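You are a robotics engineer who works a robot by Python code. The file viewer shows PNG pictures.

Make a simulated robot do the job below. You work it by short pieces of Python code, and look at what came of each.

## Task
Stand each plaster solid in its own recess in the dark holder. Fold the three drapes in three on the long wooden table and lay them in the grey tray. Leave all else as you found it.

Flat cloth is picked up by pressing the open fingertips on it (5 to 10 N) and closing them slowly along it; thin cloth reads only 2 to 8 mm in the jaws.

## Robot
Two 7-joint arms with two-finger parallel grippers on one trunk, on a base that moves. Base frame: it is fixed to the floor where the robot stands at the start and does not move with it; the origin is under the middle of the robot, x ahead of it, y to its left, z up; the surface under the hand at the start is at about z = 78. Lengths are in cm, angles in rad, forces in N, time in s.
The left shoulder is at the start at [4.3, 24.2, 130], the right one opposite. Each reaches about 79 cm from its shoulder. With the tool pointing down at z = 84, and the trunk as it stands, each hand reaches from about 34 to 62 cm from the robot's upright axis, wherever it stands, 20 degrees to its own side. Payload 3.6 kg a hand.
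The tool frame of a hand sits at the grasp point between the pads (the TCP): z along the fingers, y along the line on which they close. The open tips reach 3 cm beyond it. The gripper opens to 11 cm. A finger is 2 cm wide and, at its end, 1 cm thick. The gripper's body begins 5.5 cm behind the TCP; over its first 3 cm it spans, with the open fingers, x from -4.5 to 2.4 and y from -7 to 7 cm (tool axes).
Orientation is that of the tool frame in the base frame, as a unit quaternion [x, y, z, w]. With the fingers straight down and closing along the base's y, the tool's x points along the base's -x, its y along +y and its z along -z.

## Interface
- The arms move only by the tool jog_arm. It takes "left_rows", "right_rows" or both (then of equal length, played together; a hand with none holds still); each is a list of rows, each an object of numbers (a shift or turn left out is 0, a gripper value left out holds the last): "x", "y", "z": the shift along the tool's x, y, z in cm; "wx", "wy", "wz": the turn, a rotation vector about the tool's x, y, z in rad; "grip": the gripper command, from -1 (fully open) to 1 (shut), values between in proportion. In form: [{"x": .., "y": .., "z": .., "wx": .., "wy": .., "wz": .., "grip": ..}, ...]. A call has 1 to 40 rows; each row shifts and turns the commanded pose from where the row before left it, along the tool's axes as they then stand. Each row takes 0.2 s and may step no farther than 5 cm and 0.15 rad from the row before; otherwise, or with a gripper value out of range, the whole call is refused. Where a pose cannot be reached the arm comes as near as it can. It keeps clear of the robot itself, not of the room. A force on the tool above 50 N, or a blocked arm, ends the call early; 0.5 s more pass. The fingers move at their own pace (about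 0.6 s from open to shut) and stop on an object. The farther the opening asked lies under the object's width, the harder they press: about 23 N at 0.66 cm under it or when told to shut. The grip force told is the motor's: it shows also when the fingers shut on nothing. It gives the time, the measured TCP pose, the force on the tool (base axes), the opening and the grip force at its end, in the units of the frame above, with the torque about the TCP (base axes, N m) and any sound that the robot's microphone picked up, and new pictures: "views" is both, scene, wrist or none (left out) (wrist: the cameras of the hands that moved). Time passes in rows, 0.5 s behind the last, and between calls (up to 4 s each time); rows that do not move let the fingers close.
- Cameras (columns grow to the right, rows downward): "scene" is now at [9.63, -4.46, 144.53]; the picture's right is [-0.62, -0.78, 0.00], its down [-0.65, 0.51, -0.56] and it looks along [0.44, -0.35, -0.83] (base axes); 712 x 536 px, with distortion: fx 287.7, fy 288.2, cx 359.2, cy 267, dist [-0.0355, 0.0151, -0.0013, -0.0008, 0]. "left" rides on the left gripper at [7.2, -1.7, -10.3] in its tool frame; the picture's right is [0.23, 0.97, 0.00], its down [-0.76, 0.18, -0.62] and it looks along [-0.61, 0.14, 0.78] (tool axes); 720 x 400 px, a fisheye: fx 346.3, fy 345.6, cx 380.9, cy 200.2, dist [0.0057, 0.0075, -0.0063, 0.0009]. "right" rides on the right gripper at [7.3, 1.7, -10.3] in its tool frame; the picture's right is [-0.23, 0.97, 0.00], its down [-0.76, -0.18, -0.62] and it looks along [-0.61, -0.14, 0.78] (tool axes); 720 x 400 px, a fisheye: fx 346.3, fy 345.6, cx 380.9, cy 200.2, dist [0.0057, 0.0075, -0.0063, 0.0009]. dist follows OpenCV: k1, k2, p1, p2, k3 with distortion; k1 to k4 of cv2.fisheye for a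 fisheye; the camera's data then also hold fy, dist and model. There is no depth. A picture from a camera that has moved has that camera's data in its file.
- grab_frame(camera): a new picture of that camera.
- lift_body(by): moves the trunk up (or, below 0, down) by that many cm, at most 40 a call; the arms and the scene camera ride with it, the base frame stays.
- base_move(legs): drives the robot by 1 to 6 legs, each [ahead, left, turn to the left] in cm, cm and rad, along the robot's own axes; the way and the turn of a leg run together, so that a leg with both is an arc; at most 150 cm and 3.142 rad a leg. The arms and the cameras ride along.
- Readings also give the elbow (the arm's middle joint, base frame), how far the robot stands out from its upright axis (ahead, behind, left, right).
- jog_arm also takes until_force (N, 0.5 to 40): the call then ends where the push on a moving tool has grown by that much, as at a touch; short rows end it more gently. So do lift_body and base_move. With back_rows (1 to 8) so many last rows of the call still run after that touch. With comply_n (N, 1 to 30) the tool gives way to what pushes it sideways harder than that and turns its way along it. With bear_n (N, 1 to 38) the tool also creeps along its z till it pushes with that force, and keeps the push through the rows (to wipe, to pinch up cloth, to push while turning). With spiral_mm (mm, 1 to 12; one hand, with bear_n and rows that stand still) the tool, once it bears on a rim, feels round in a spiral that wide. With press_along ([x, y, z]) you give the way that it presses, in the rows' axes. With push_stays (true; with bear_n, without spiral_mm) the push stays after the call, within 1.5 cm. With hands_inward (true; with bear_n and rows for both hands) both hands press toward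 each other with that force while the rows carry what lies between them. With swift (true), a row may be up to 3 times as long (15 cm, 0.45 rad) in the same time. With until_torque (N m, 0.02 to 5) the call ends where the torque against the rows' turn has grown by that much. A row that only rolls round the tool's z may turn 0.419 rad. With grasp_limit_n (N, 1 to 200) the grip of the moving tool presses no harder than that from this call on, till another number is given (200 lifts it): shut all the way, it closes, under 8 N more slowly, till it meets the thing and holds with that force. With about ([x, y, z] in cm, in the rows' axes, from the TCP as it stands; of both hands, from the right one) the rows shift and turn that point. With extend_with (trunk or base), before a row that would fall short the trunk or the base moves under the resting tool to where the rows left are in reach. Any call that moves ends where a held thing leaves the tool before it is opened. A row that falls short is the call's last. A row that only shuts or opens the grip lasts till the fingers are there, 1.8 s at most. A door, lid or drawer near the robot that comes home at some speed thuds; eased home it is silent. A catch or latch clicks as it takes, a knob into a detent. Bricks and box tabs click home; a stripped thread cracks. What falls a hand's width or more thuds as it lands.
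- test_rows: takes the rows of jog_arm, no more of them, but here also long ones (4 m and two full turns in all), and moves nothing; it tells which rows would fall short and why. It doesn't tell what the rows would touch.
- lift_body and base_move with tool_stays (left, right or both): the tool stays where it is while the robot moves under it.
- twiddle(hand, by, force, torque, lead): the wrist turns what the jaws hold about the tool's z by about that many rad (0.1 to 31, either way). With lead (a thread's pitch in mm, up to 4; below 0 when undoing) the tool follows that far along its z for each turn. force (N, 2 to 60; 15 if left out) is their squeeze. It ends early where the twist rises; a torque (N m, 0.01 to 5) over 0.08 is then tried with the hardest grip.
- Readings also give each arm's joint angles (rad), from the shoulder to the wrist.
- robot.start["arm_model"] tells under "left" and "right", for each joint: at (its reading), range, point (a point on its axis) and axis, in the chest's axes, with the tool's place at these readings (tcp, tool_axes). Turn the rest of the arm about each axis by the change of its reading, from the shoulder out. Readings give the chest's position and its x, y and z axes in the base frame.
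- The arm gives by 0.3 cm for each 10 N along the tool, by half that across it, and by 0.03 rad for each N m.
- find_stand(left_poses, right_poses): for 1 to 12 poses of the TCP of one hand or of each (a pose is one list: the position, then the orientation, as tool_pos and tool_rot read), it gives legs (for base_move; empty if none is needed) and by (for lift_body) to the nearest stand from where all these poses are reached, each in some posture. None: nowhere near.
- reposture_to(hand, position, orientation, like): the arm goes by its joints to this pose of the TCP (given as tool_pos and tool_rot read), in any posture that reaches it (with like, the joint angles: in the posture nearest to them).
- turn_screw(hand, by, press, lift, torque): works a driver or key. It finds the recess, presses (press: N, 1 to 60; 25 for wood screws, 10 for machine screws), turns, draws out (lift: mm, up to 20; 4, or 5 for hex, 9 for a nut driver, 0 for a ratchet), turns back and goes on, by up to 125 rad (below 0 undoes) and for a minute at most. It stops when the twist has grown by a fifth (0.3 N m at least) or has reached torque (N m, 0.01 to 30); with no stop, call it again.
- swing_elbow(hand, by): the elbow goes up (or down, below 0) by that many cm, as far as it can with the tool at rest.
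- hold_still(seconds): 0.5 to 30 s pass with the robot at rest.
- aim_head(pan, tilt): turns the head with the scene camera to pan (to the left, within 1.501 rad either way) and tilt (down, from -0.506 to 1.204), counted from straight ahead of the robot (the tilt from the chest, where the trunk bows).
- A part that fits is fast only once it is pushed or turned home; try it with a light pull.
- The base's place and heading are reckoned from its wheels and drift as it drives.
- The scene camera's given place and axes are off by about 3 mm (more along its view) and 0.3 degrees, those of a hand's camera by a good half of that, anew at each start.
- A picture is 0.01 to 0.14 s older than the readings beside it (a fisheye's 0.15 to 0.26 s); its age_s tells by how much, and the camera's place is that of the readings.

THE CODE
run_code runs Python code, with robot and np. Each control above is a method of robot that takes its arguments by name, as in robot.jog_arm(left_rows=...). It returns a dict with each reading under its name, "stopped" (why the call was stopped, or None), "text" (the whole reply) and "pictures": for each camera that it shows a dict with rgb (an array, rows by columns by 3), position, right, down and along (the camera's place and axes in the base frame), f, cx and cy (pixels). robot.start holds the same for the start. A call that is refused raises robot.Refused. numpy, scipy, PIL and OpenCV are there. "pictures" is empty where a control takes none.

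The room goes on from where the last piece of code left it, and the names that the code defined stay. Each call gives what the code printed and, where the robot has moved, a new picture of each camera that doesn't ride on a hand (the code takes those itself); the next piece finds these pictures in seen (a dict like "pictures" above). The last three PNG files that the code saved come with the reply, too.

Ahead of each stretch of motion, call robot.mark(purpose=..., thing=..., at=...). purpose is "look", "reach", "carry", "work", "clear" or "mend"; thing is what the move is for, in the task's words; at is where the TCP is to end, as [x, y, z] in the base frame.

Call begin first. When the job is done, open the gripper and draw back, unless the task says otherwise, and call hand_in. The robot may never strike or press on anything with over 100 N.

Request:
begin()

```text
The code runs in /workdir/runs/start0.
time: 0.0
left_tool_pos: [28.77, -1.0, 107.6]
left_tool_rot: [-0.001, 1.0, -0.003, 0.002]
left_force: [0.0, 0.0, 0.0]
left_torque: [0.0, 0.0, 0.0]
left_gripper_width: 11.0
left_grip_force: 0.0
left_joint angles: [1.738, 0.169, -1.773, 2.096, 2.046, -1.62, 2.403]
left_elbow: [35.41, 26.59, 132.72]
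right_tool_pos: [27.39, -36.33, 101.08]
right_tool_rot: [0.002, 1.0, -0.003, 0.0]
right_force: [0.0, 0.0, 0.0]
right_torque: [0.0, 0.0, 0.0]
right_gripper_width: 11.0
right_grip_force: 0.1
right_joint angles: [0.141, 1.539, -0.469, 2.381, 1.724, -1.588, 1.332]
right_elbow: [7.1, -55.3, 127.9]
trunk travel left (down, up): [-41.5, 34.8]
robot x, y, heading: [-0.13, -0.03, 0.001]
stands out: [42.0, 27.0, 34.0, 62.0]
chest position: [2.36, -0.02, 130.14]
chest axes: [[0.9979, 0.0, -0.0647], [0.0, 1.0, 0.0002], [0.0647, -0.0002, 0.9979]]
head pan, tilt: [-0.672, 0.972]
at 0 s; pictures: scene
```

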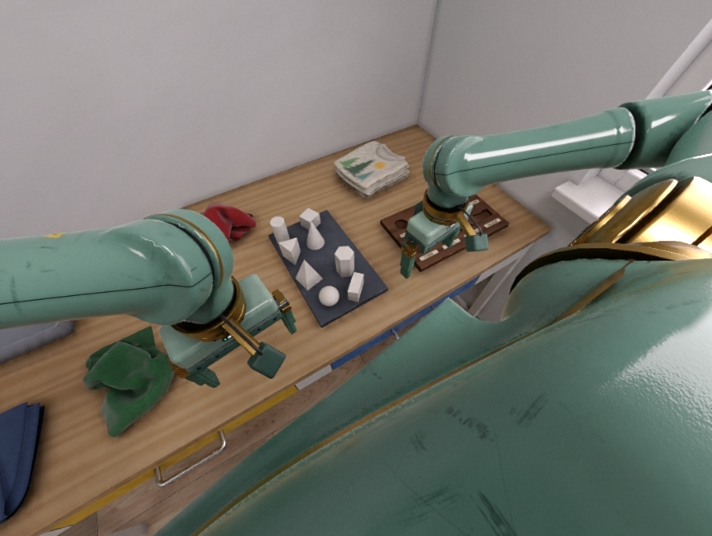

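```python
import json, pprint
s=robot.start
for k,v in s.items():
    if k not in('pictures',): print(k, v)
from PIL import Image
for c in ['scene','left','right']:
    r=robot.grab_frame(camera=c)
    p=r['pictures'][c]
    print({k:v for k,v in p.items() if k!='rgb'})
    im=Image.fromarray(p['rgb']); im.resize((im.width*2,im.height*2),Image.LANCZOS).save(f'{c}0.png')
```

```text
stopped None
text time: 0.0
left_tool_pos: [28.77, -1.0, 107.6]
left_tool_rot: [-0.001, 1.0, -0.003, 0.002]
left_force: [0.0, 0.0, 0.0]
left_torque: [0.0, 0.0, 0.0]
left_gripper_width: 11.0
left_grip_force: 0.0
left_joint angles: [1.738, 0.169, -1.773, 2.096, 2.046, -1.62, 2.403]
left_elbow: [35.41, 26.59, 132.72]
right_tool_pos: [27.39, -36.33, 101.08]
right_tool_rot: [0.002, 1.0, -0.003, 0.0]
right_force: [0.0, 0.0, 0.0]
right_torque: [0.0, 0.0, 0.0]
right_gripper_width: 11.0
right_grip_force: 0.1
right_joint angles: [0.141, 1.539, -0.469, 2.381, 1.724, -1.588, 1.332]
right_elbow: [7.1, -55.3, 127.9]
trunk travel left (down, up): [-41.5, 34.8]
robot x, y, heading: [-0.13, -0.03, 0.001]
stands out: [42.0, 27.0, 34.0, 62.0]
chest position: [2.36, -0.02, 130.14]
chest axes: [[0.9979, 0.0, -0.0647], [0.0, 1.0, 0.0002], [0.0647, -0.0002, 0.9979]]
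head pan, tilt: [-0.672, 0.972]
time 0.0
left_tool_pos [28.77, -1.0, 107.6]
left_tool_rot [-0.001, 1.0, -0.003, 0.002]
left_force [0.0, 0.0, 0.0]
left_torque [0.0, 0.0, 0.0]
left_gripper_width 11.0
left_grip_force 0.0
left_joint angles [1.738, 0.169, -1.773, 2.096, 2.046, -1.62, 2.403]
left_elbow [35.41, 26.59, 132.72]
right_tool_pos [27.39, -36.33, 101.08]
right_tool_rot [0.002, 1.0, -0.003, 0.0]
right_force [0.0, 0.0, 0.0]
right_torque [0.0, 0.0, 0.0]
right_gripper_width 11.0
right_grip_force 0.1
right_joint angles [0.141, 1.539, -0.469, 2.381, 1.724, -1.588, 1.332]
right_elbow [7.1, -55.3, 127.9]
trunk travel left (down, up) [-41.5, 34.8]
robot x, y, heading [-0.13, -0.03, 0.001]
stands out [42.0, 27.0, 34.0, 62.0]
chest position [2.36, -0.02, 130.14]
chest axes [[0.9979, 0.0, -0.0647], [0.0, 1.0, 0.0002], [0.0647, -0.0002, 0.9979]]
head pan, tilt [-0.672, 0.972]
arm_model {'left': {'at': [1.73922, 0.17, -1.7736, 2.09579, 2.04518, -1.61897, 2.40245], 'range': [[-1.15192, 2.96706], [-0.40143, 2.56563], [-2.56563, 2.56563], [0.03491, 2.51327], [-2.86234, 2.86234], [-2.86234, 2.86234], [-3.00197, 3.00197]], 'point': [[1.95, 17.39, 0.02], [1.95, 24.2, 0.02], [11.05, 25.78, 1.57], [32.84, 26.66, 4.68], [32.67, 17.2, 2.73], [26.47, -0.83, -1.79], [26.85, -0.86, -7.27]], 'axis': [[0.0, -1.0, 0.0002], [-0.1679, 0.0002, 0.9858], [-0.9716, -0.1692, -0.1655], [0.1309, 0.1984, -0.9713], [0.3163, 0.9202, 0.2305], [-0.6173, 0.6417, 0.4552], [-0.0683, 0.0061, 0.9976]], 'slides': [False, False, False, False, False, False, False], 'tcp': [27.77, -0.94, -20.74], 'tool_axes': [[-0.9977, -0.0023, -0.0683], [-0.0019, 1.0, -0.0062], [0.0683, -0.0061, -0.9976]]}, 'right': {'at': [0.1405, 1.53938, -0.46862, 2.38011, 1.72386, -1.5886, 1.33256], 'range': [[-1.15192, 2.96706], [-0.40143, 2.56563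], [-2.56563, 2.56563], [0.03491, 2.51327], [-2.86234, 2.86234], [-2.86234, 2.86234], [-3.00197, 3.00197]], 'point': [[1.95, -17.34, 0.03], [1.95, -24.15, 0.03], [1.99, -33.5, -0.26], [4.85, -55.29, -1.88], [12.85, -50.51, -4.46], [25.58, -36.15, -8.37], [25.94, -36.19, -13.85]], 'axis': [[0.0, -1.0, 0.0002], [-0.9901, 0.0, -0.1404], [0.0044, -0.9995, -0.031], [0.3221, -0.0279, 0.9463], [0.65, 0.7333, -0.1996], [0.8717, -0.211, -0.4424], [0.0658, -0.0069, -0.9978]], 'slides': [False, False, False, False, False, False, False], 'tcp': [26.83, -36.28, -27.32], 'tool_axes': [[-0.9978, 0.0037, -0.0658], [0.0041, 1.0, -0.0067], [0.0658, -0.0069, -0.9978]]}}
{'position': array([  9.63,  -4.46, 144.53]), 'right': array([-6.222e-01, -7.829e-01,  1.000e-04]), 'down': array([-0.6469,  0.5141, -0.5632]), 'along': array([ 0.4409, -0.3505, -0.8263]), 'f': 287.7, 'cx': 359.2, 'cy': 267.0, 'fy': 288.2, 'dist': array([-0.0355,  0.0151, -0.0013, -0.0008,  0.    ]), 'model': 'radial', 'age_s': 0.108}
{'position': array([ 21.44,  -2.6 , 117.94]), 'right': array([-0.2298,  0.9732, -0.0068]), 'down': array([0.758 , 0.1834, 0.6259]), 'along': array([ 0.6104,  0.1386, -0.7799]), 'f': 346.3, 'cx': 380.9, 'cy': 200.2, 'fy': 345.6, 'dist': array([ 0.0057,  0.0075, -0.0063,  0.0009]), 'model': 'fisheye', 'age_s': 0.167}
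{'position': array([ 20.09, -34.59, 111.49]), 'right': array([ 0.2303,  0.9731, -0.006 ]), 'down': array([ 0.7595, -0.1759,  0.6262]), 'along': array([ 0.6084, -0.1487, -0.7796]), 'f': 346.3, 'cx': 380.9, 'cy': 200.2, 'fy': 345.6, 'dist': array([ 0.0057,  0.0075, -0.0063,  0.0009]), 'model': 'fisheye', 'age_s': 0.168}
at 0 s; pictures: scene0.png, left0.png, right0.png
```

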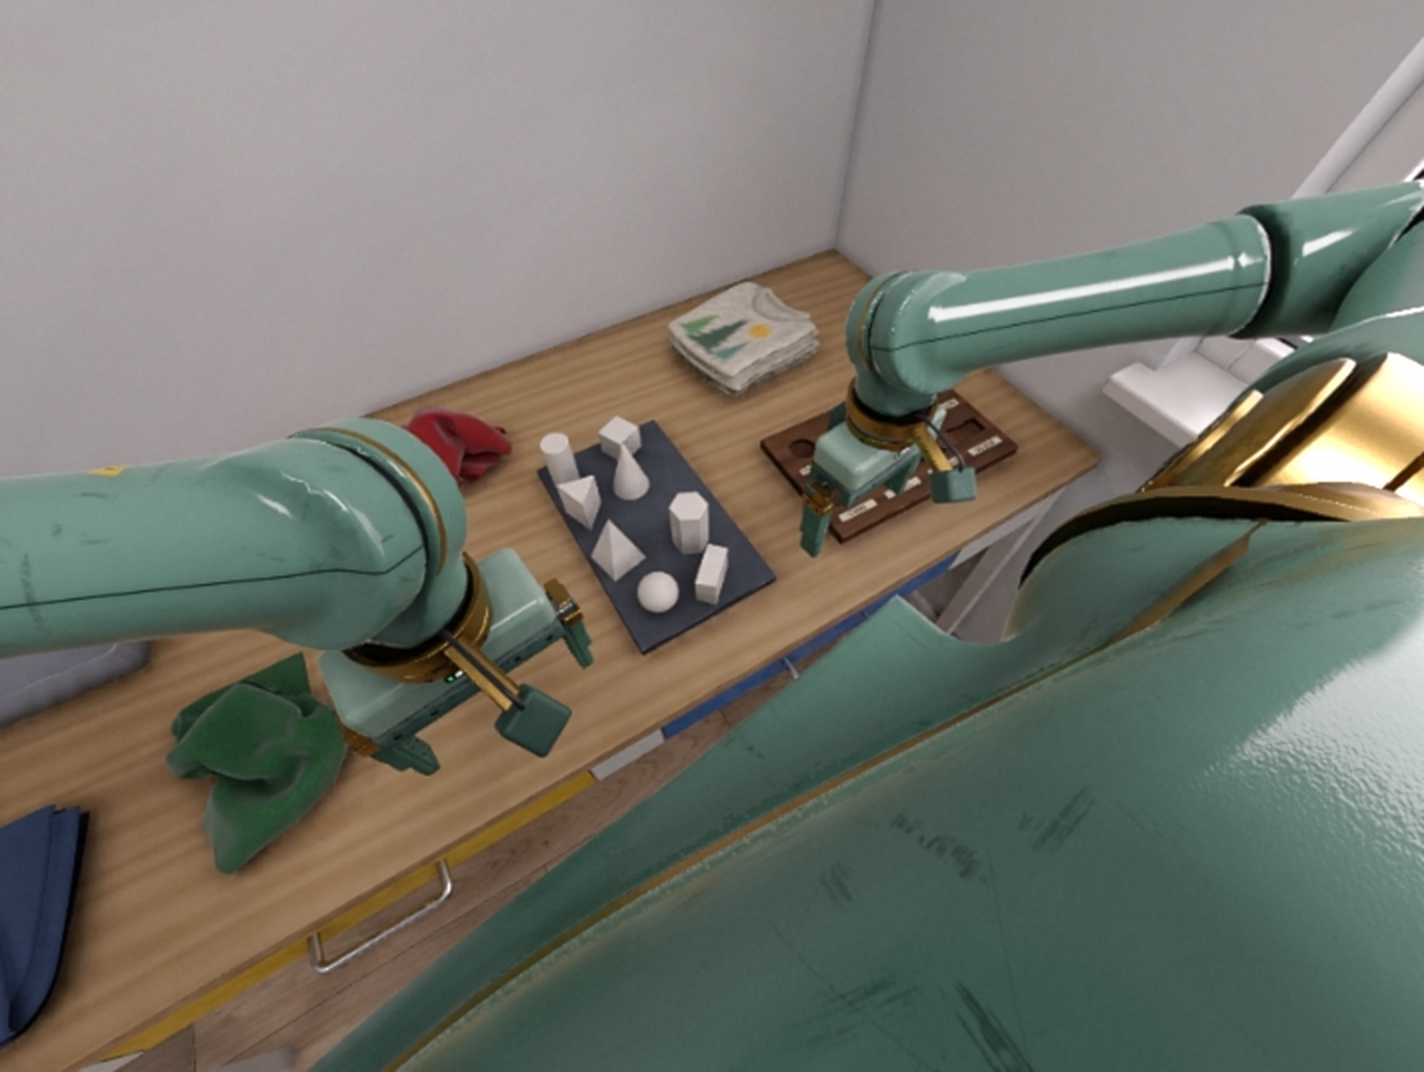

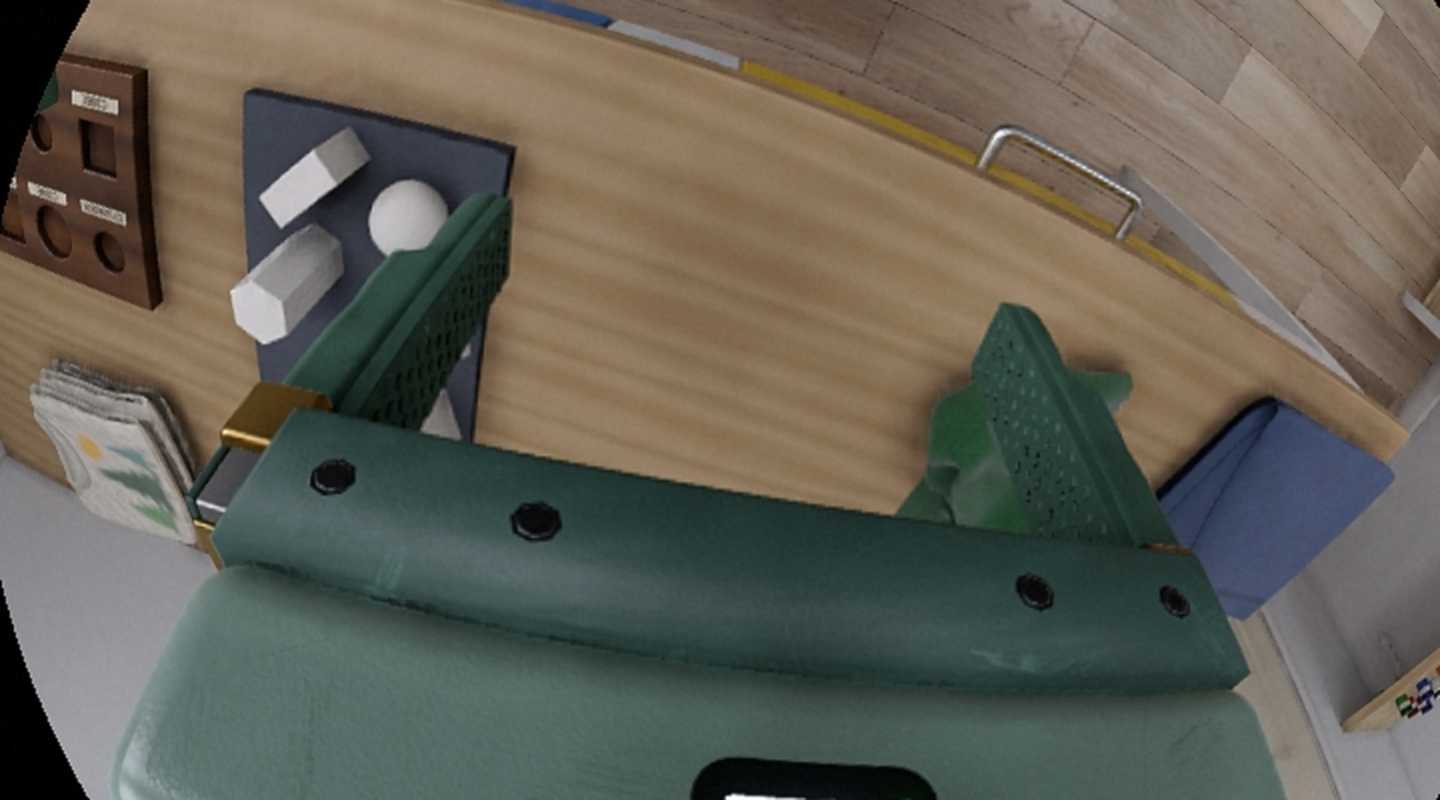

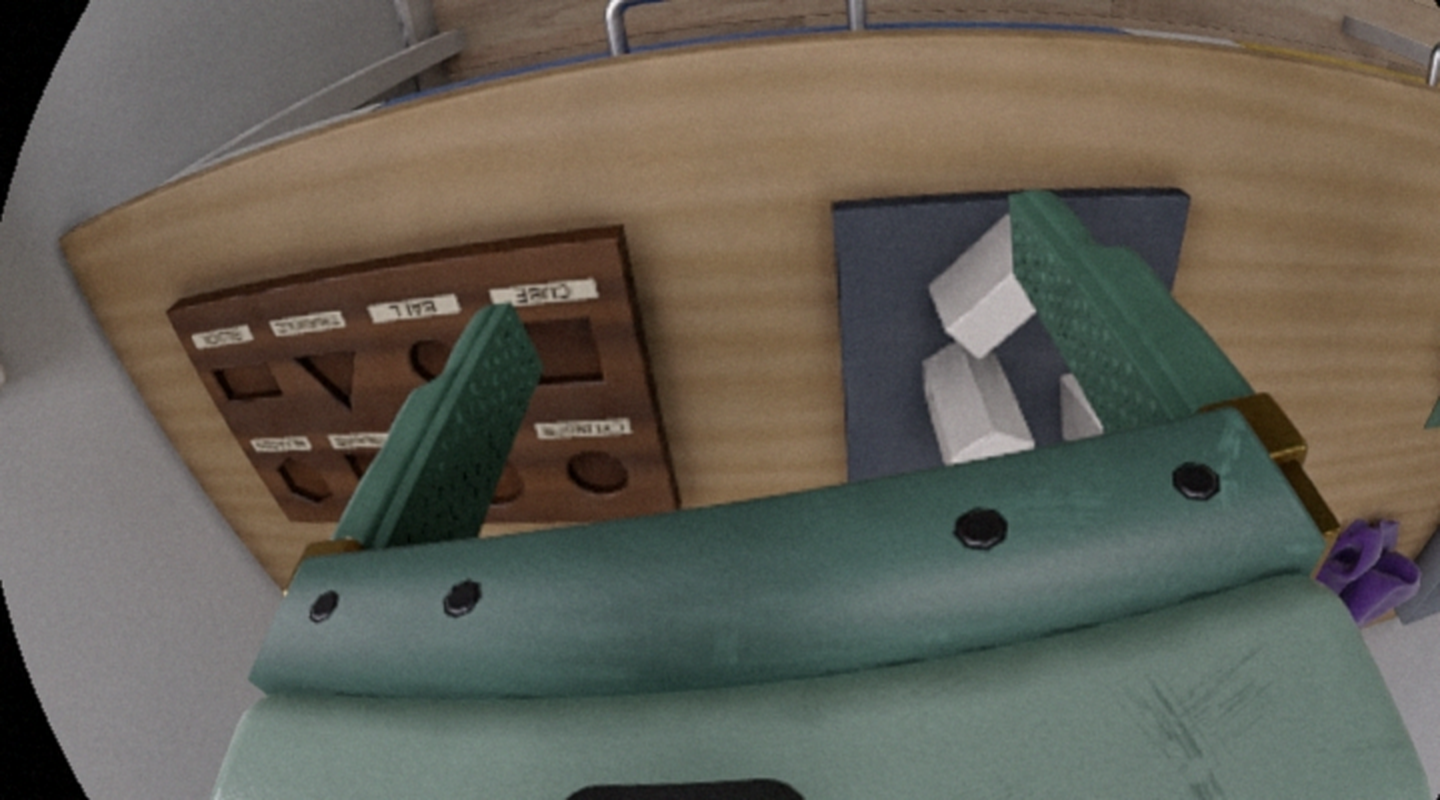

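```python
import cv2
from scipy.spatial.transform import Rotation as Rot
np.set_printoptions(precision=3,suppress=True,linewidth=150)
def save(p,name,sc=2,crop=None,rot=False):
    im=Image.fromarray(p['rgb'] if isinstance(p,dict) else p)
    if crop: im=im.crop(crop)
    im=im.resize((int(im.width*sc),int(im.height*sc)),Image.LANCZOS)
    if rot: im=im.rotate(180)
    im.save(name)
def camR(p): return np.array([p['right'],p['down'],p['along']],float)
def Kmat(p): return np.array([[p['f'],0,p['cx']],[0,p['fy'],p['cy']],[0,0,1.]])
def proj(p,X):
    X=np.atleast_2d(np.array(X,float)); c=(X-p['position'])@camR(p).T
    d=np.array(p['dist'],float)
    if p['model']=='fisheye':
        r=np.hypot(c[:,0],c[:,1]); th=np.arctan2(r,c[:,2])
        td=th*(1+d[0]*th**2+d[1]*th**4+d[2]*th**6+d[3]*th**8)
        s=td/np.maximum(r,1e-9); x=c[:,0]*s; y=c[:,1]*s
    else:
        z=np.maximum(c[:,2],1e-3)
        a=c[:,0]/z; b=c[:,1]/z; r2=np.minimum(a*a+b*b,6)
        k=1+d[0]*r2+d[1]*r2**2+d[4]*r2**3
        x=a*k+2*d[2]*a*b+d[3]*(r2+2*a*a); y=b*k+d[2]*(r2+2*b*b)+2*d[3]*a*b
    return np.stack([p['f']*x+p['cx'],p['fy']*y+p['cy']],1)
def ray(p,uv):
    uv=np.atleast_2d(np.array(uv,float)); d=np.array(p['dist'],float)
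    x=(uv[:,0]-p['cx'])/p['f']; y=(uv[:,1]-p['cy'])/p['fy']
    if p['model']=='fisheye':
        td=np.hypot(x,y); th=td.copy()
        for i in range(20): th=td/(1+d[0]*th**2+d[1]*th**4+d[2]*th**6+d[3]*th**8)
        s=np.sin(th)/np.maximum(td,1e-9); c=np.stack([x*s,y*s,np.cos(th)],1)
    else:
        a=x.copy();b=y.copy()
        for i in range(30):
            r2=a*a+b*b;k=1+d[0]*r2+d[1]*r2**2+d[4]*r2**3
            a,b=(x-2*d[2]*a*b-d[3]*(r2+2*a*a))/k,(y-d[2]*(r2+2*b*b)-2*d[3]*a*b)/k
        c=np.stack([a,b,np.ones_like(a)],1); c/=np.linalg.norm(c,axis=1)[:,None]
    return c@camR(p)
def onz(p,uv,z):
    d=ray(p,uv); t=(z-p['position'][2])/d[:,2]; return p['position']+d*t[:,None]
def tri(obs):
    A=np.zeros((3,3));b=np.zeros(3)
    for p,uv in obs:
        d=ray(p,uv)[0];M=np.eye(3)-np.outer(d,d);A+=M;b+=M@p['position']
    X=np.linalg.solve(A,b)
    return X,[np.round(proj(p,X)[0]-np.array(uv),1) for p,uv in obs]
def ortho(p,x0,x1,y0,y1,z,s=10,name=None,grid=5):
    # top view: up = +x, left = +y
    xs=np.arange(x1,x0,-1/s); ys=np.arange(y1,y0,-1/s)
    X,Y=np.meshgrid(xs,ys,indexing='ij')
    uv=proj(p,np.stack([X.ravel(),Y.ravel(),np.full(X.size,z)],1)).astype(np.float32)
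    im=cv2.remap(p['rgb'],uv[:,0].reshape(X.shape),uv[:,1].reshape(X.shape),cv2.INTER_CUBIC)
    if grid:
        im=im.copy(); ov=im.copy()
        for x in np.arange(np.ceil(x0/grid)*grid,x1,grid):
            r=int(round((x1-x)*s)); cv2.line(ov,(0,r),(im.shape[1],r),(0,255,255),1)
        for y in np.arange(np.ceil(y0/grid)*grid,y1,grid):
            c=int(round((y1-y)*s)); cv2.line(ov,(c,0),(c,im.shape[0]),(0,255,255),1)
        im=cv2.addWeighted(im,.75,ov,.25,0)
        for x in np.arange(np.ceil(x0/grid)*grid,x1,grid):
            cv2.putText(im,'%g'%x,(2,int((x1-x)*s)-2),0,.45,(255,255,0),1)
        for y in np.arange(np.ceil(y0/grid)*grid,y1,grid):
            cv2.putText(im,'%g'%y,(int((y1-y)*s)+2,12),0,.45,(255,255,0),1)
    if name: Image.fromarray(im).save(name)
    return im
def grab(c): return robot.grab_frame(camera=c)['pictures'][c]
S0=grab('scene');L0=grab('left');R0=grab('right')
robot.mark(purpose='look',thing='drapes and grey tray',at=[28.8,-1,107.6])
r=robot.aim_head(pan=0.45,tilt=0.85)
S1=r['pictures']['scene']; save(S1,'a.png')
print(r['text'])
```

```text
time: 1.8
left_tool_pos: [28.77, -1.0, 107.6]
left_tool_rot: [-0.001, 1.0, -0.003, 0.002]
left_force: [-0.1, 0.0, -0.1]
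left_torque: [0.0, -0.01, 0.0]
left_gripper_width: 11.0
left_grip_force: 0.1
left_joint angles: [1.738, 0.169, -1.773, 2.096, 2.046, -1.62, 2.403]
left_elbow: [35.41, 26.59, 132.72]
right_tool_pos: [27.39, -36.33, 101.08]
right_tool_rot: [0.002, 1.0, -0.003, 0.0]
right_force: [0.0, -0.1, 0.0]
right_torque: [0.01, -0.01, 0.0]
right_gripper_width: 11.0
right_grip_force: 0.2
right_joint angles: [0.141, 1.539, -0.469, 2.381, 1.724, -1.588, 1.332]
right_elbow: [7.1, -55.3, 127.9]
trunk travel left (down, up): [-41.5, 34.8]
robot x, y, heading: [-0.13, -0.03, 0.001]
stands out: [42.0, 27.0, 34.0, 62.0]
chest position: [2.36, -0.01, 130.14]
chest axes: [[0.9979, 0.0, -0.0647], [0.0, 1.0, 0.0002], [0.0647, -0.0002, 0.9979]]
head pan, tilt: [0.45, 0.848]
at 2 s; pictures: scene, a.png
```

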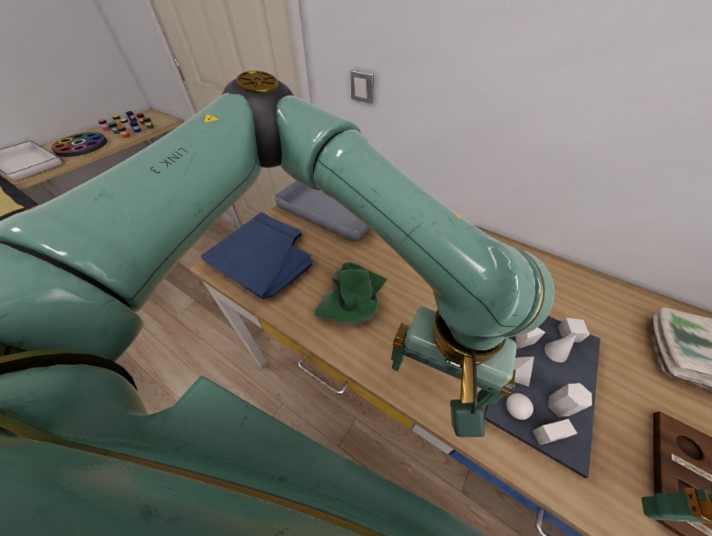

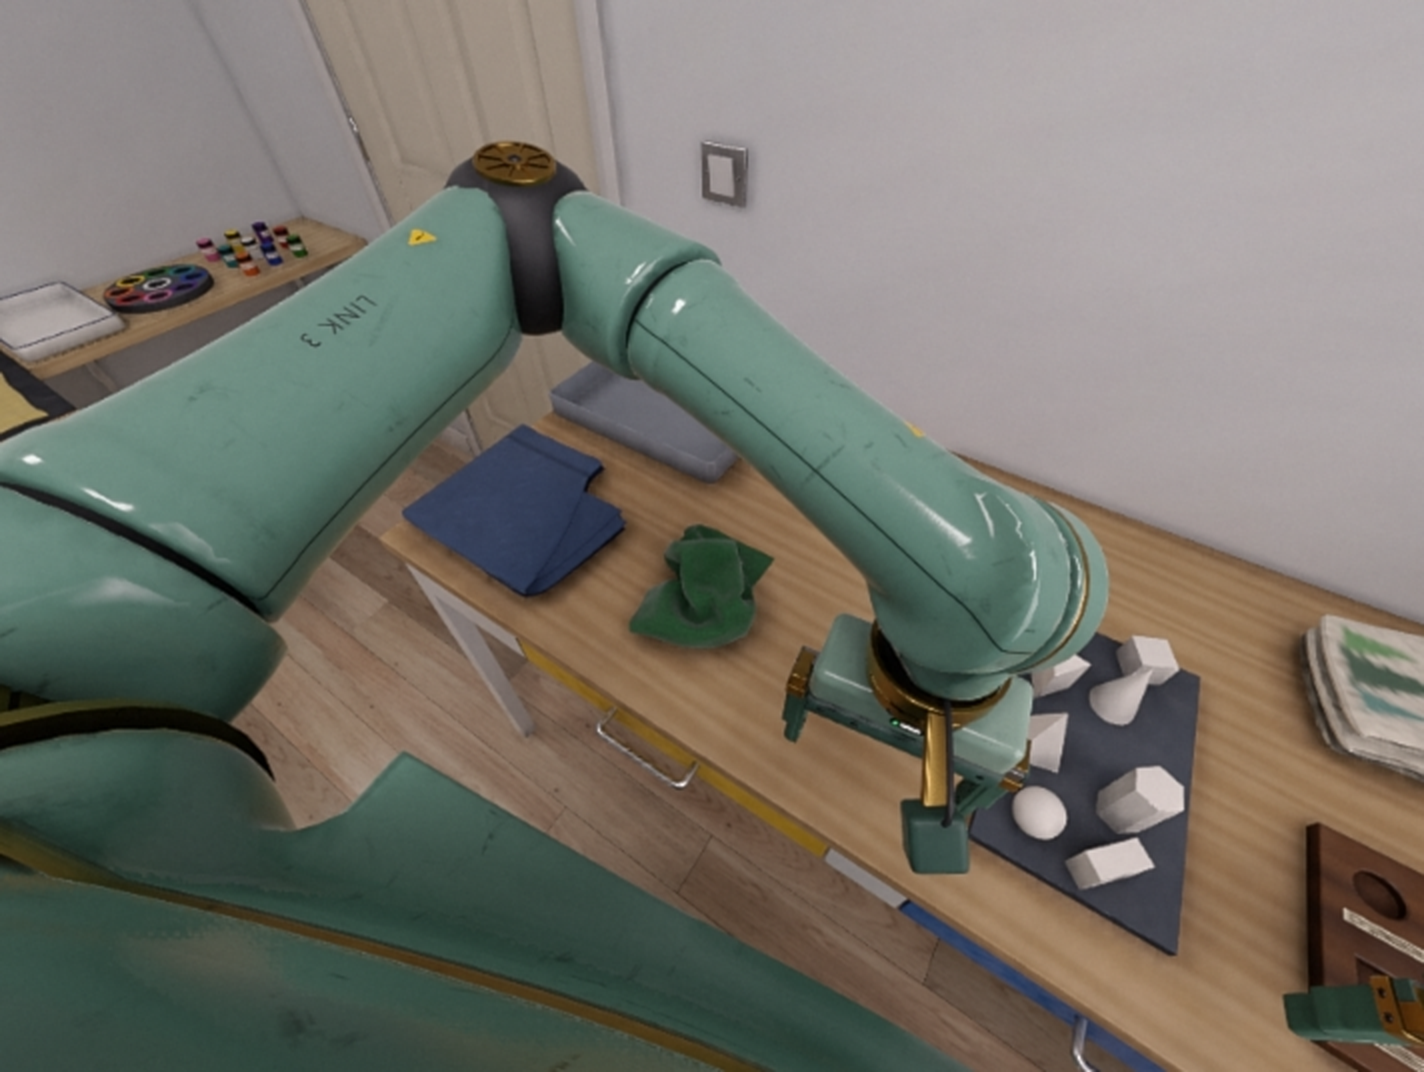

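```python
a=ortho(S0,15,95,-100,85,78,s=7)
b=ortho(S1,15,95,-100,85,78,s=7)
Image.fromarray(np.vstack([a,b])).save('a.png')
a=ortho(L0,15,95,-100,85,78,s=7)
b=ortho(R0,15,95,-100,85,78,s=7)
Image.fromarray(np.vstack([a,b])).save('b.png')
```

```text
at 2 s; pictures: a.png, b.png
```

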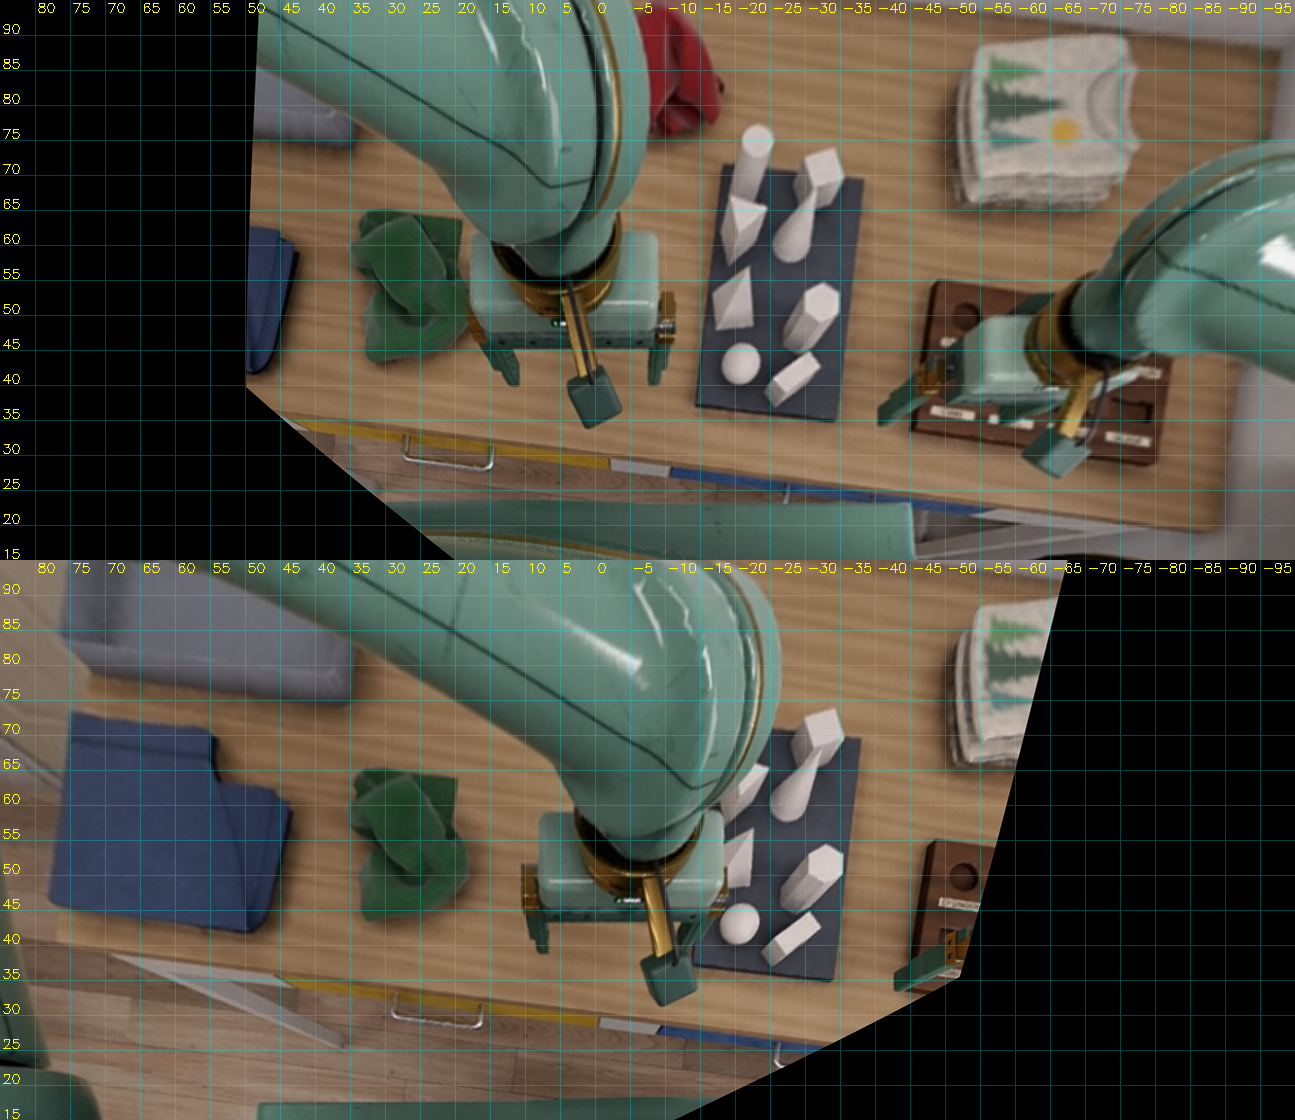

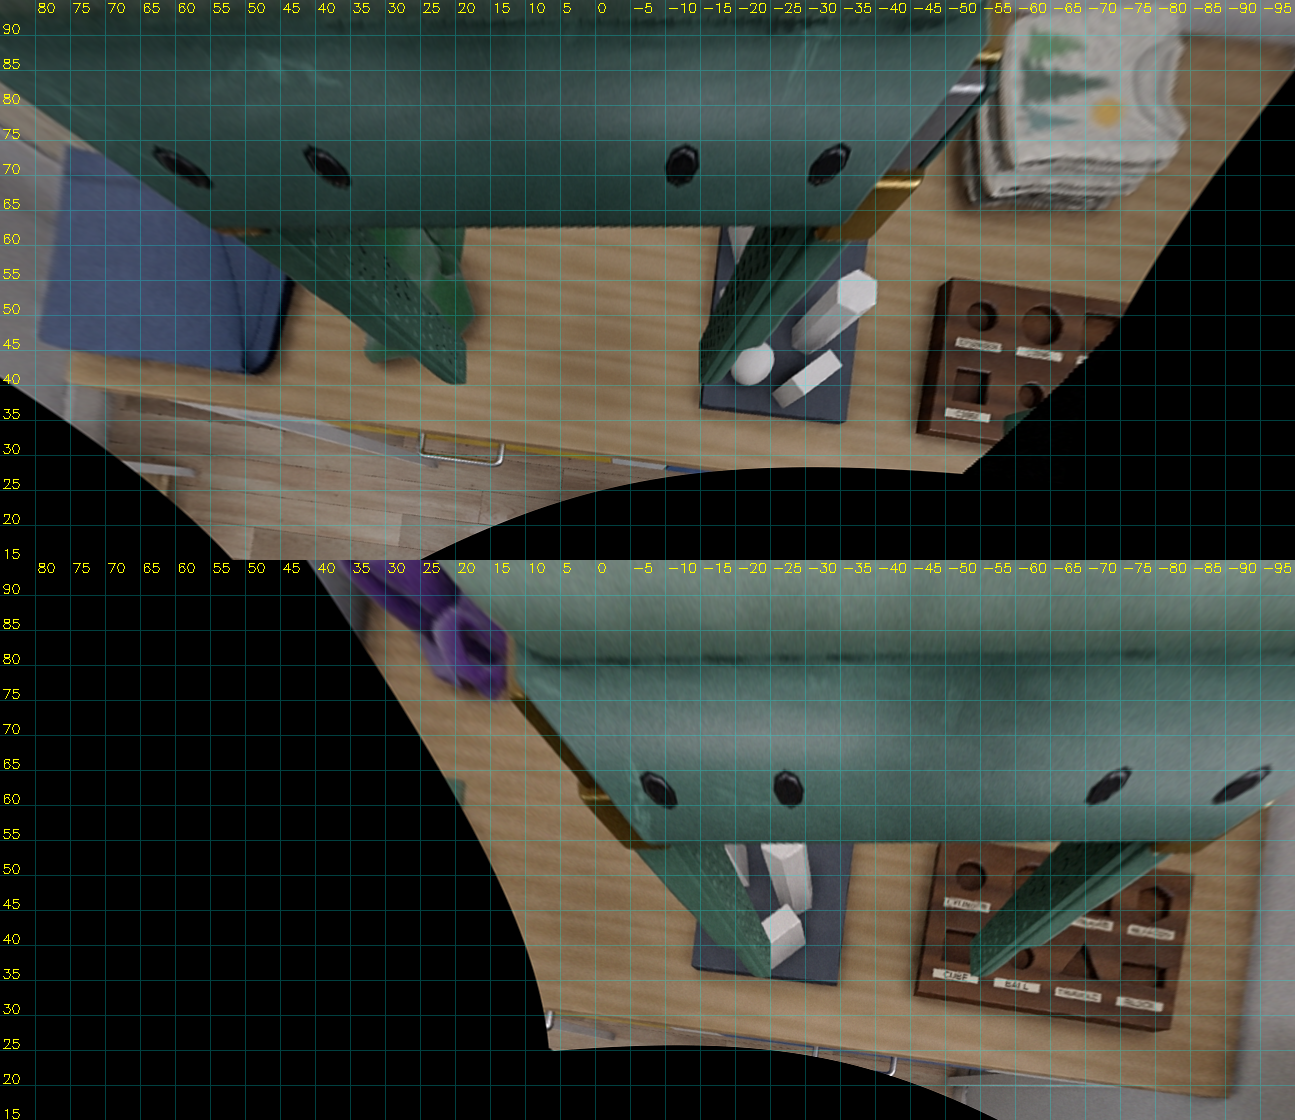

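```python
save(S0,'a.png',8,crop=(255,195,400,335))
save(S1,'b.png',7,crop=(470,300,620,490))
save(R0,'c.png',5,crop=(70,100,350,280),rot=True)
def Rdown(yaw,tilt=0):
    # yaw: rotation about base z of the standard down pose; tilt: fingers lean forward(+x of yawed frame)
    return Rot.from_euler('z',yaw)*Rot.from_euler('y',-tilt)*Rot.from_quat([0,1,0,0])
def pose(p,R): return list(map(float,p))+list(map(float,R.as_quat()))
P=[pose([69,-19,85],Rdown(0)),pose([67,-29,83],Rdown(0)),pose([39,-25,85],Rdown(0)),pose([46,-78,85],Rdown(0)),pose([36,-77,85],Rdown(0)),pose([50,-52,85],Rdown(0)),pose([40,-51,85],Rdown(0))]
r=robot.find_stand(right_poses=P); print(r)
for p in P: print(p[:3],robot.find_stand(right_poses=[p])['text'])
```

```text
{'stopped': None, 'text': 'legs: [[7.5, -22.5, 0.0], [0.0, 0.0, 0.524]]\nby: -10.0', 'legs': [[7.5, -22.5, 0.0], [0.0, 0.0, 0.524]], 'by': -10.0, 'pictures': {}}
[69.0, -19.0, 85.0] legs: [[15.0, 0.0, 0.0]]
by: -20.0
[67.0, -29.0, 83.0] legs: [[15.0, 0.0, 0.0]]
by: -20.0
[39.0, -25.0, 85.0] legs: []
by: 0.0
[46.0, -78.0, 85.0] legs: [[7.5, -15.0, 0.0]]
by: -20.0
[36.0, -77.0, 85.0] legs: [[7.5, -15.0, 0.0]]
by: -10.0
[50.0, -52.0, 85.0] legs: [[7.5, 0.0, 0.0]]
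by: -10.0
[40.0, -51.0, 85.0] legs: []
by: -10.0
at 2 s; pictures: scene, a.png, b.png, c.png
```

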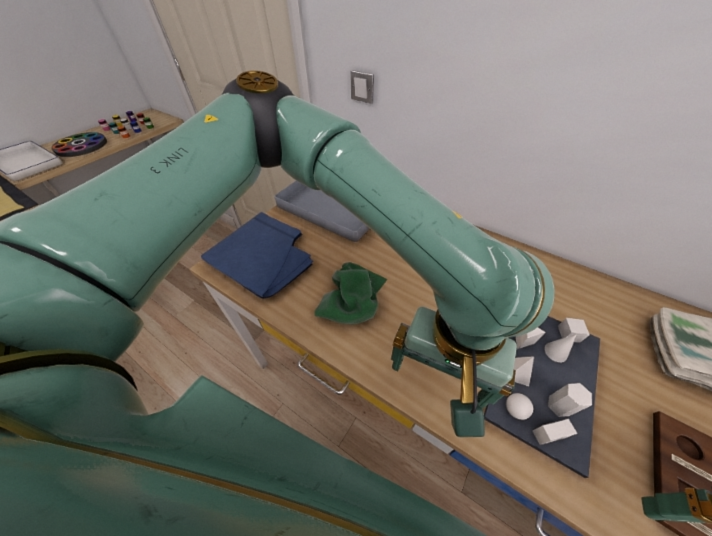

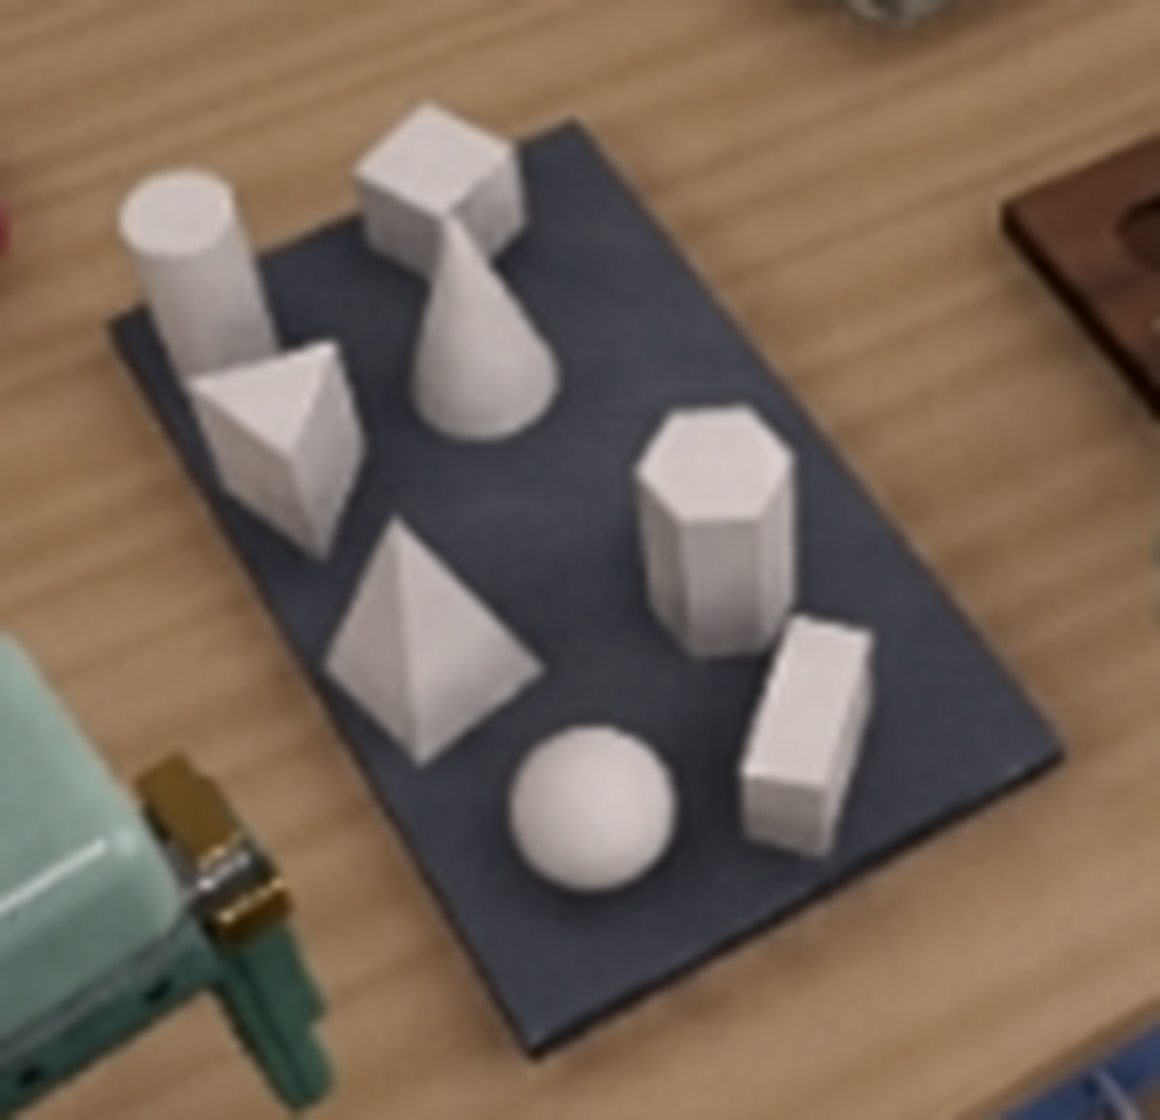

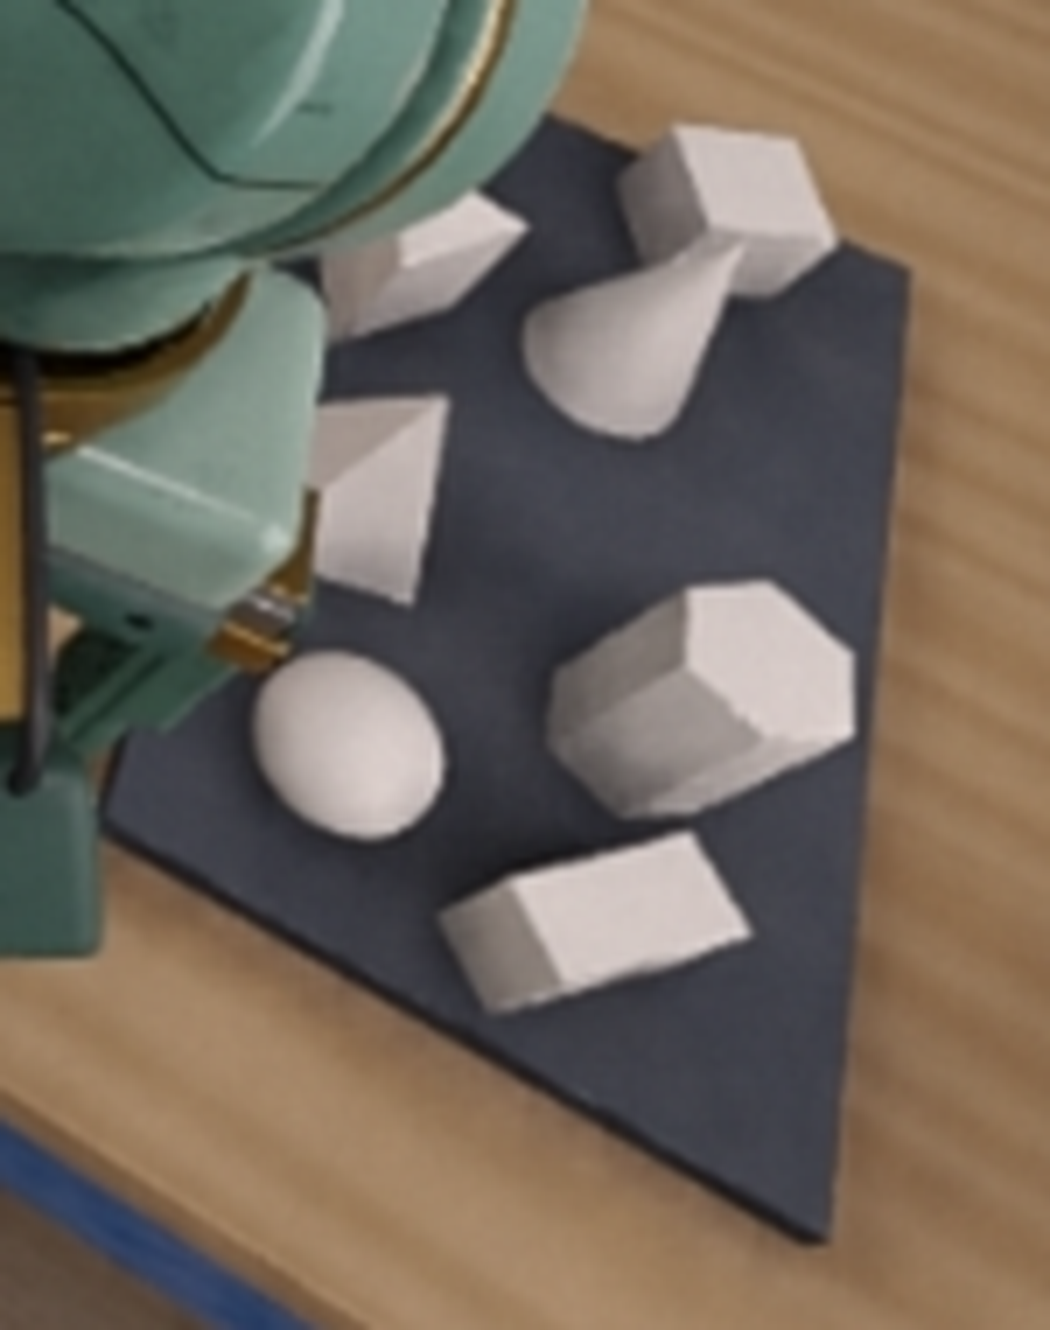

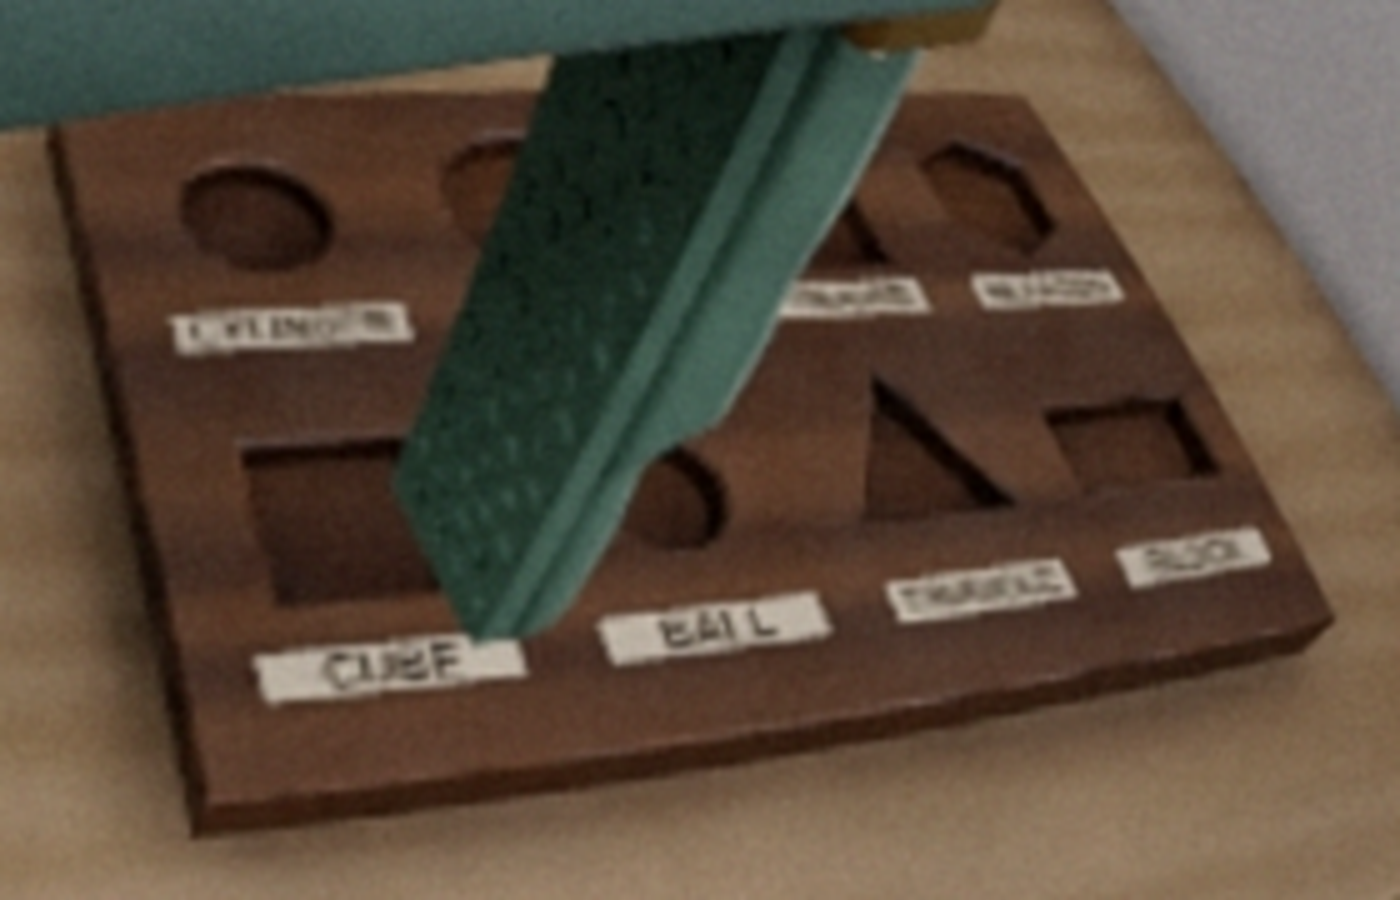

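```python
from scipy.optimize import least_squares
from scipy.spatial.transform import Slerp
AM=robot.start['arm_model']
ST={}
def upd(r):
    for k,v in r.items():
        if k not in('pictures','text'): ST[k]=v
    return r
upd(robot.start)
def fk(h,q):
    m=AM[h];R=np.eye(3);t=np.zeros(3);pts=[]
    for i in range(7):
        a=np.array(m['axis'][i]);a=a/np.linalg.norm(a);p=np.array(m['point'][i])
        pts.append(R@p+t)
        Ri=Rot.from_rotvec(a*(q[i]-m['at'][i])).as_matrix()
        t=R@(p-Ri@p)+t;R=R@Ri
    return R@np.array(m['tcp'])+t,R@np.array(m['tool_axes']).T,np.array(pts)
def chest(): return np.array(ST['chest position']),np.array(ST['chest axes']).T
def fkw(h,q,ch=None):
    c,C=ch or chest();p,R,pts=fk(h,q);return c+C@p,C@R,c+pts@C.T
for h in('left','right'):
    p,R,pts=fkw(h,ST[h+'_joint angles']);print(p,Rot.from_matrix(R).as_quat());print(pts)
    q=np.array(ST[h+'_joint angles']);
    for e in(0.035,0.3,0.6,2.5):
        q[3]=e;pts=fk(h,q)[2];print(e,np.linalg.norm(pts[5]-pts[1]))
def ik(h,p,R,q0,ch=None,w=0.02):
    lo,hi=np.array(AM[h]['range']).T
    Rm=R.as_matrix()
    def f(q):
        pp,RR,_=fkw(h,q,ch)
        return np.r_[pp-p,20*Rot.from_matrix(Rm.T@RR).as_rotvec(),w*(q-q0)]
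    s=least_squares(f,np.clip(q0,lo+.02,hi-.02),bounds=(lo+.01,hi-.01))
    return s.x,np.linalg.norm(s.fun[:6])
def cur(h): return np.array(ST[h+'_tool_pos'],float),Rot.from_quat(ST[h+'_tool_rot'])
def brief(r=None):
    for k in ['time','stopped','left_tool_pos','left_tool_rot','left_force','left_gripper_width','left_grip_force','left_joint angles','left_elbow','right_tool_pos','right_tool_rot','right_force','right_torque','right_gripper_width','right_grip_force','right_joint angles','right_elbow','robot x, y, heading','stands out','chest position']:
        print(k,ST.get(k),end='; ')
    print()
# triangulate some points
print(tri([(S0,(255+535/8-.5,195+1045/8-.5)),(L0,(515/2-.5,147/2-.5)),(R0,(1189/2-.5,197/2-.5))]))
print(tri([(S0,(255+1060/8-.5,195+745/8-.5)),(L0,(246/2-.5,96/2-.5)),(R0,(833/2-.5,208/2-.5))]))
print(tri([(S0,(1101/2-.5,457/2-.5)),(R0,(60/2-.5,242/2-.5))]))
print(tri([(S1,(382/2-.5,536/2-.5)),(L0,(1408/2-.5,441/2-.5))]))
```

```text
[ 28.67   -0.974 107.631] [-0.001  1.    -0.003  0.001]
[[  4.307  17.37  130.037]
 [  4.307  24.18  130.039]
 [ 13.491  25.75  130.986]
 [ 35.439  26.607 132.655]
 [ 35.129  17.147 130.723]
 [ 28.622  -0.876 126.626]
 [ 28.64   -0.902 121.133]]
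0.035 60.09594308659641
0.3 60.202840454352355
0.6 59.05286181742268
2.5 24.567168449222486
[ 27.355 -36.246 101.139] [ 0.001  1.    -0.003  0.001]
[[  4.308 -17.36  130.04 ]
 [  4.308 -24.17  130.039]
 [  4.329 -33.52  129.742]
 [  7.08  -55.309 127.928]
 [ 14.892 -50.519 124.841]
 [ 27.331 -36.144 120.131]
 [ 27.337 -36.176 114.639]]
0.035 60.09411276469376
0.3 60.200282341306945
0.6 59.049527637669804
2.5 24.560932177901513
(array([ 36.584, -14.495,  79.14 ]), [array([0.9, 0.8]), array([0.2, 2.1]), array([0.2, 0.4])])
(array([ 34.563, -34.319,  79.038]), [array([ 2.1, -0. ]), array([ 2.4, -0.9]), array([2.4, 4.2])])
(array([ 18.705, -82.454,  82.829]), [array([0. , 0.1]), array([-0.1,  0.3])])
(array([41.761, 78.107, 76.847]), [array([ 0.4, -0.2]), array([ 0.4, -0.3])])
at 2 s; pictures: none, as the robot has not moved
```

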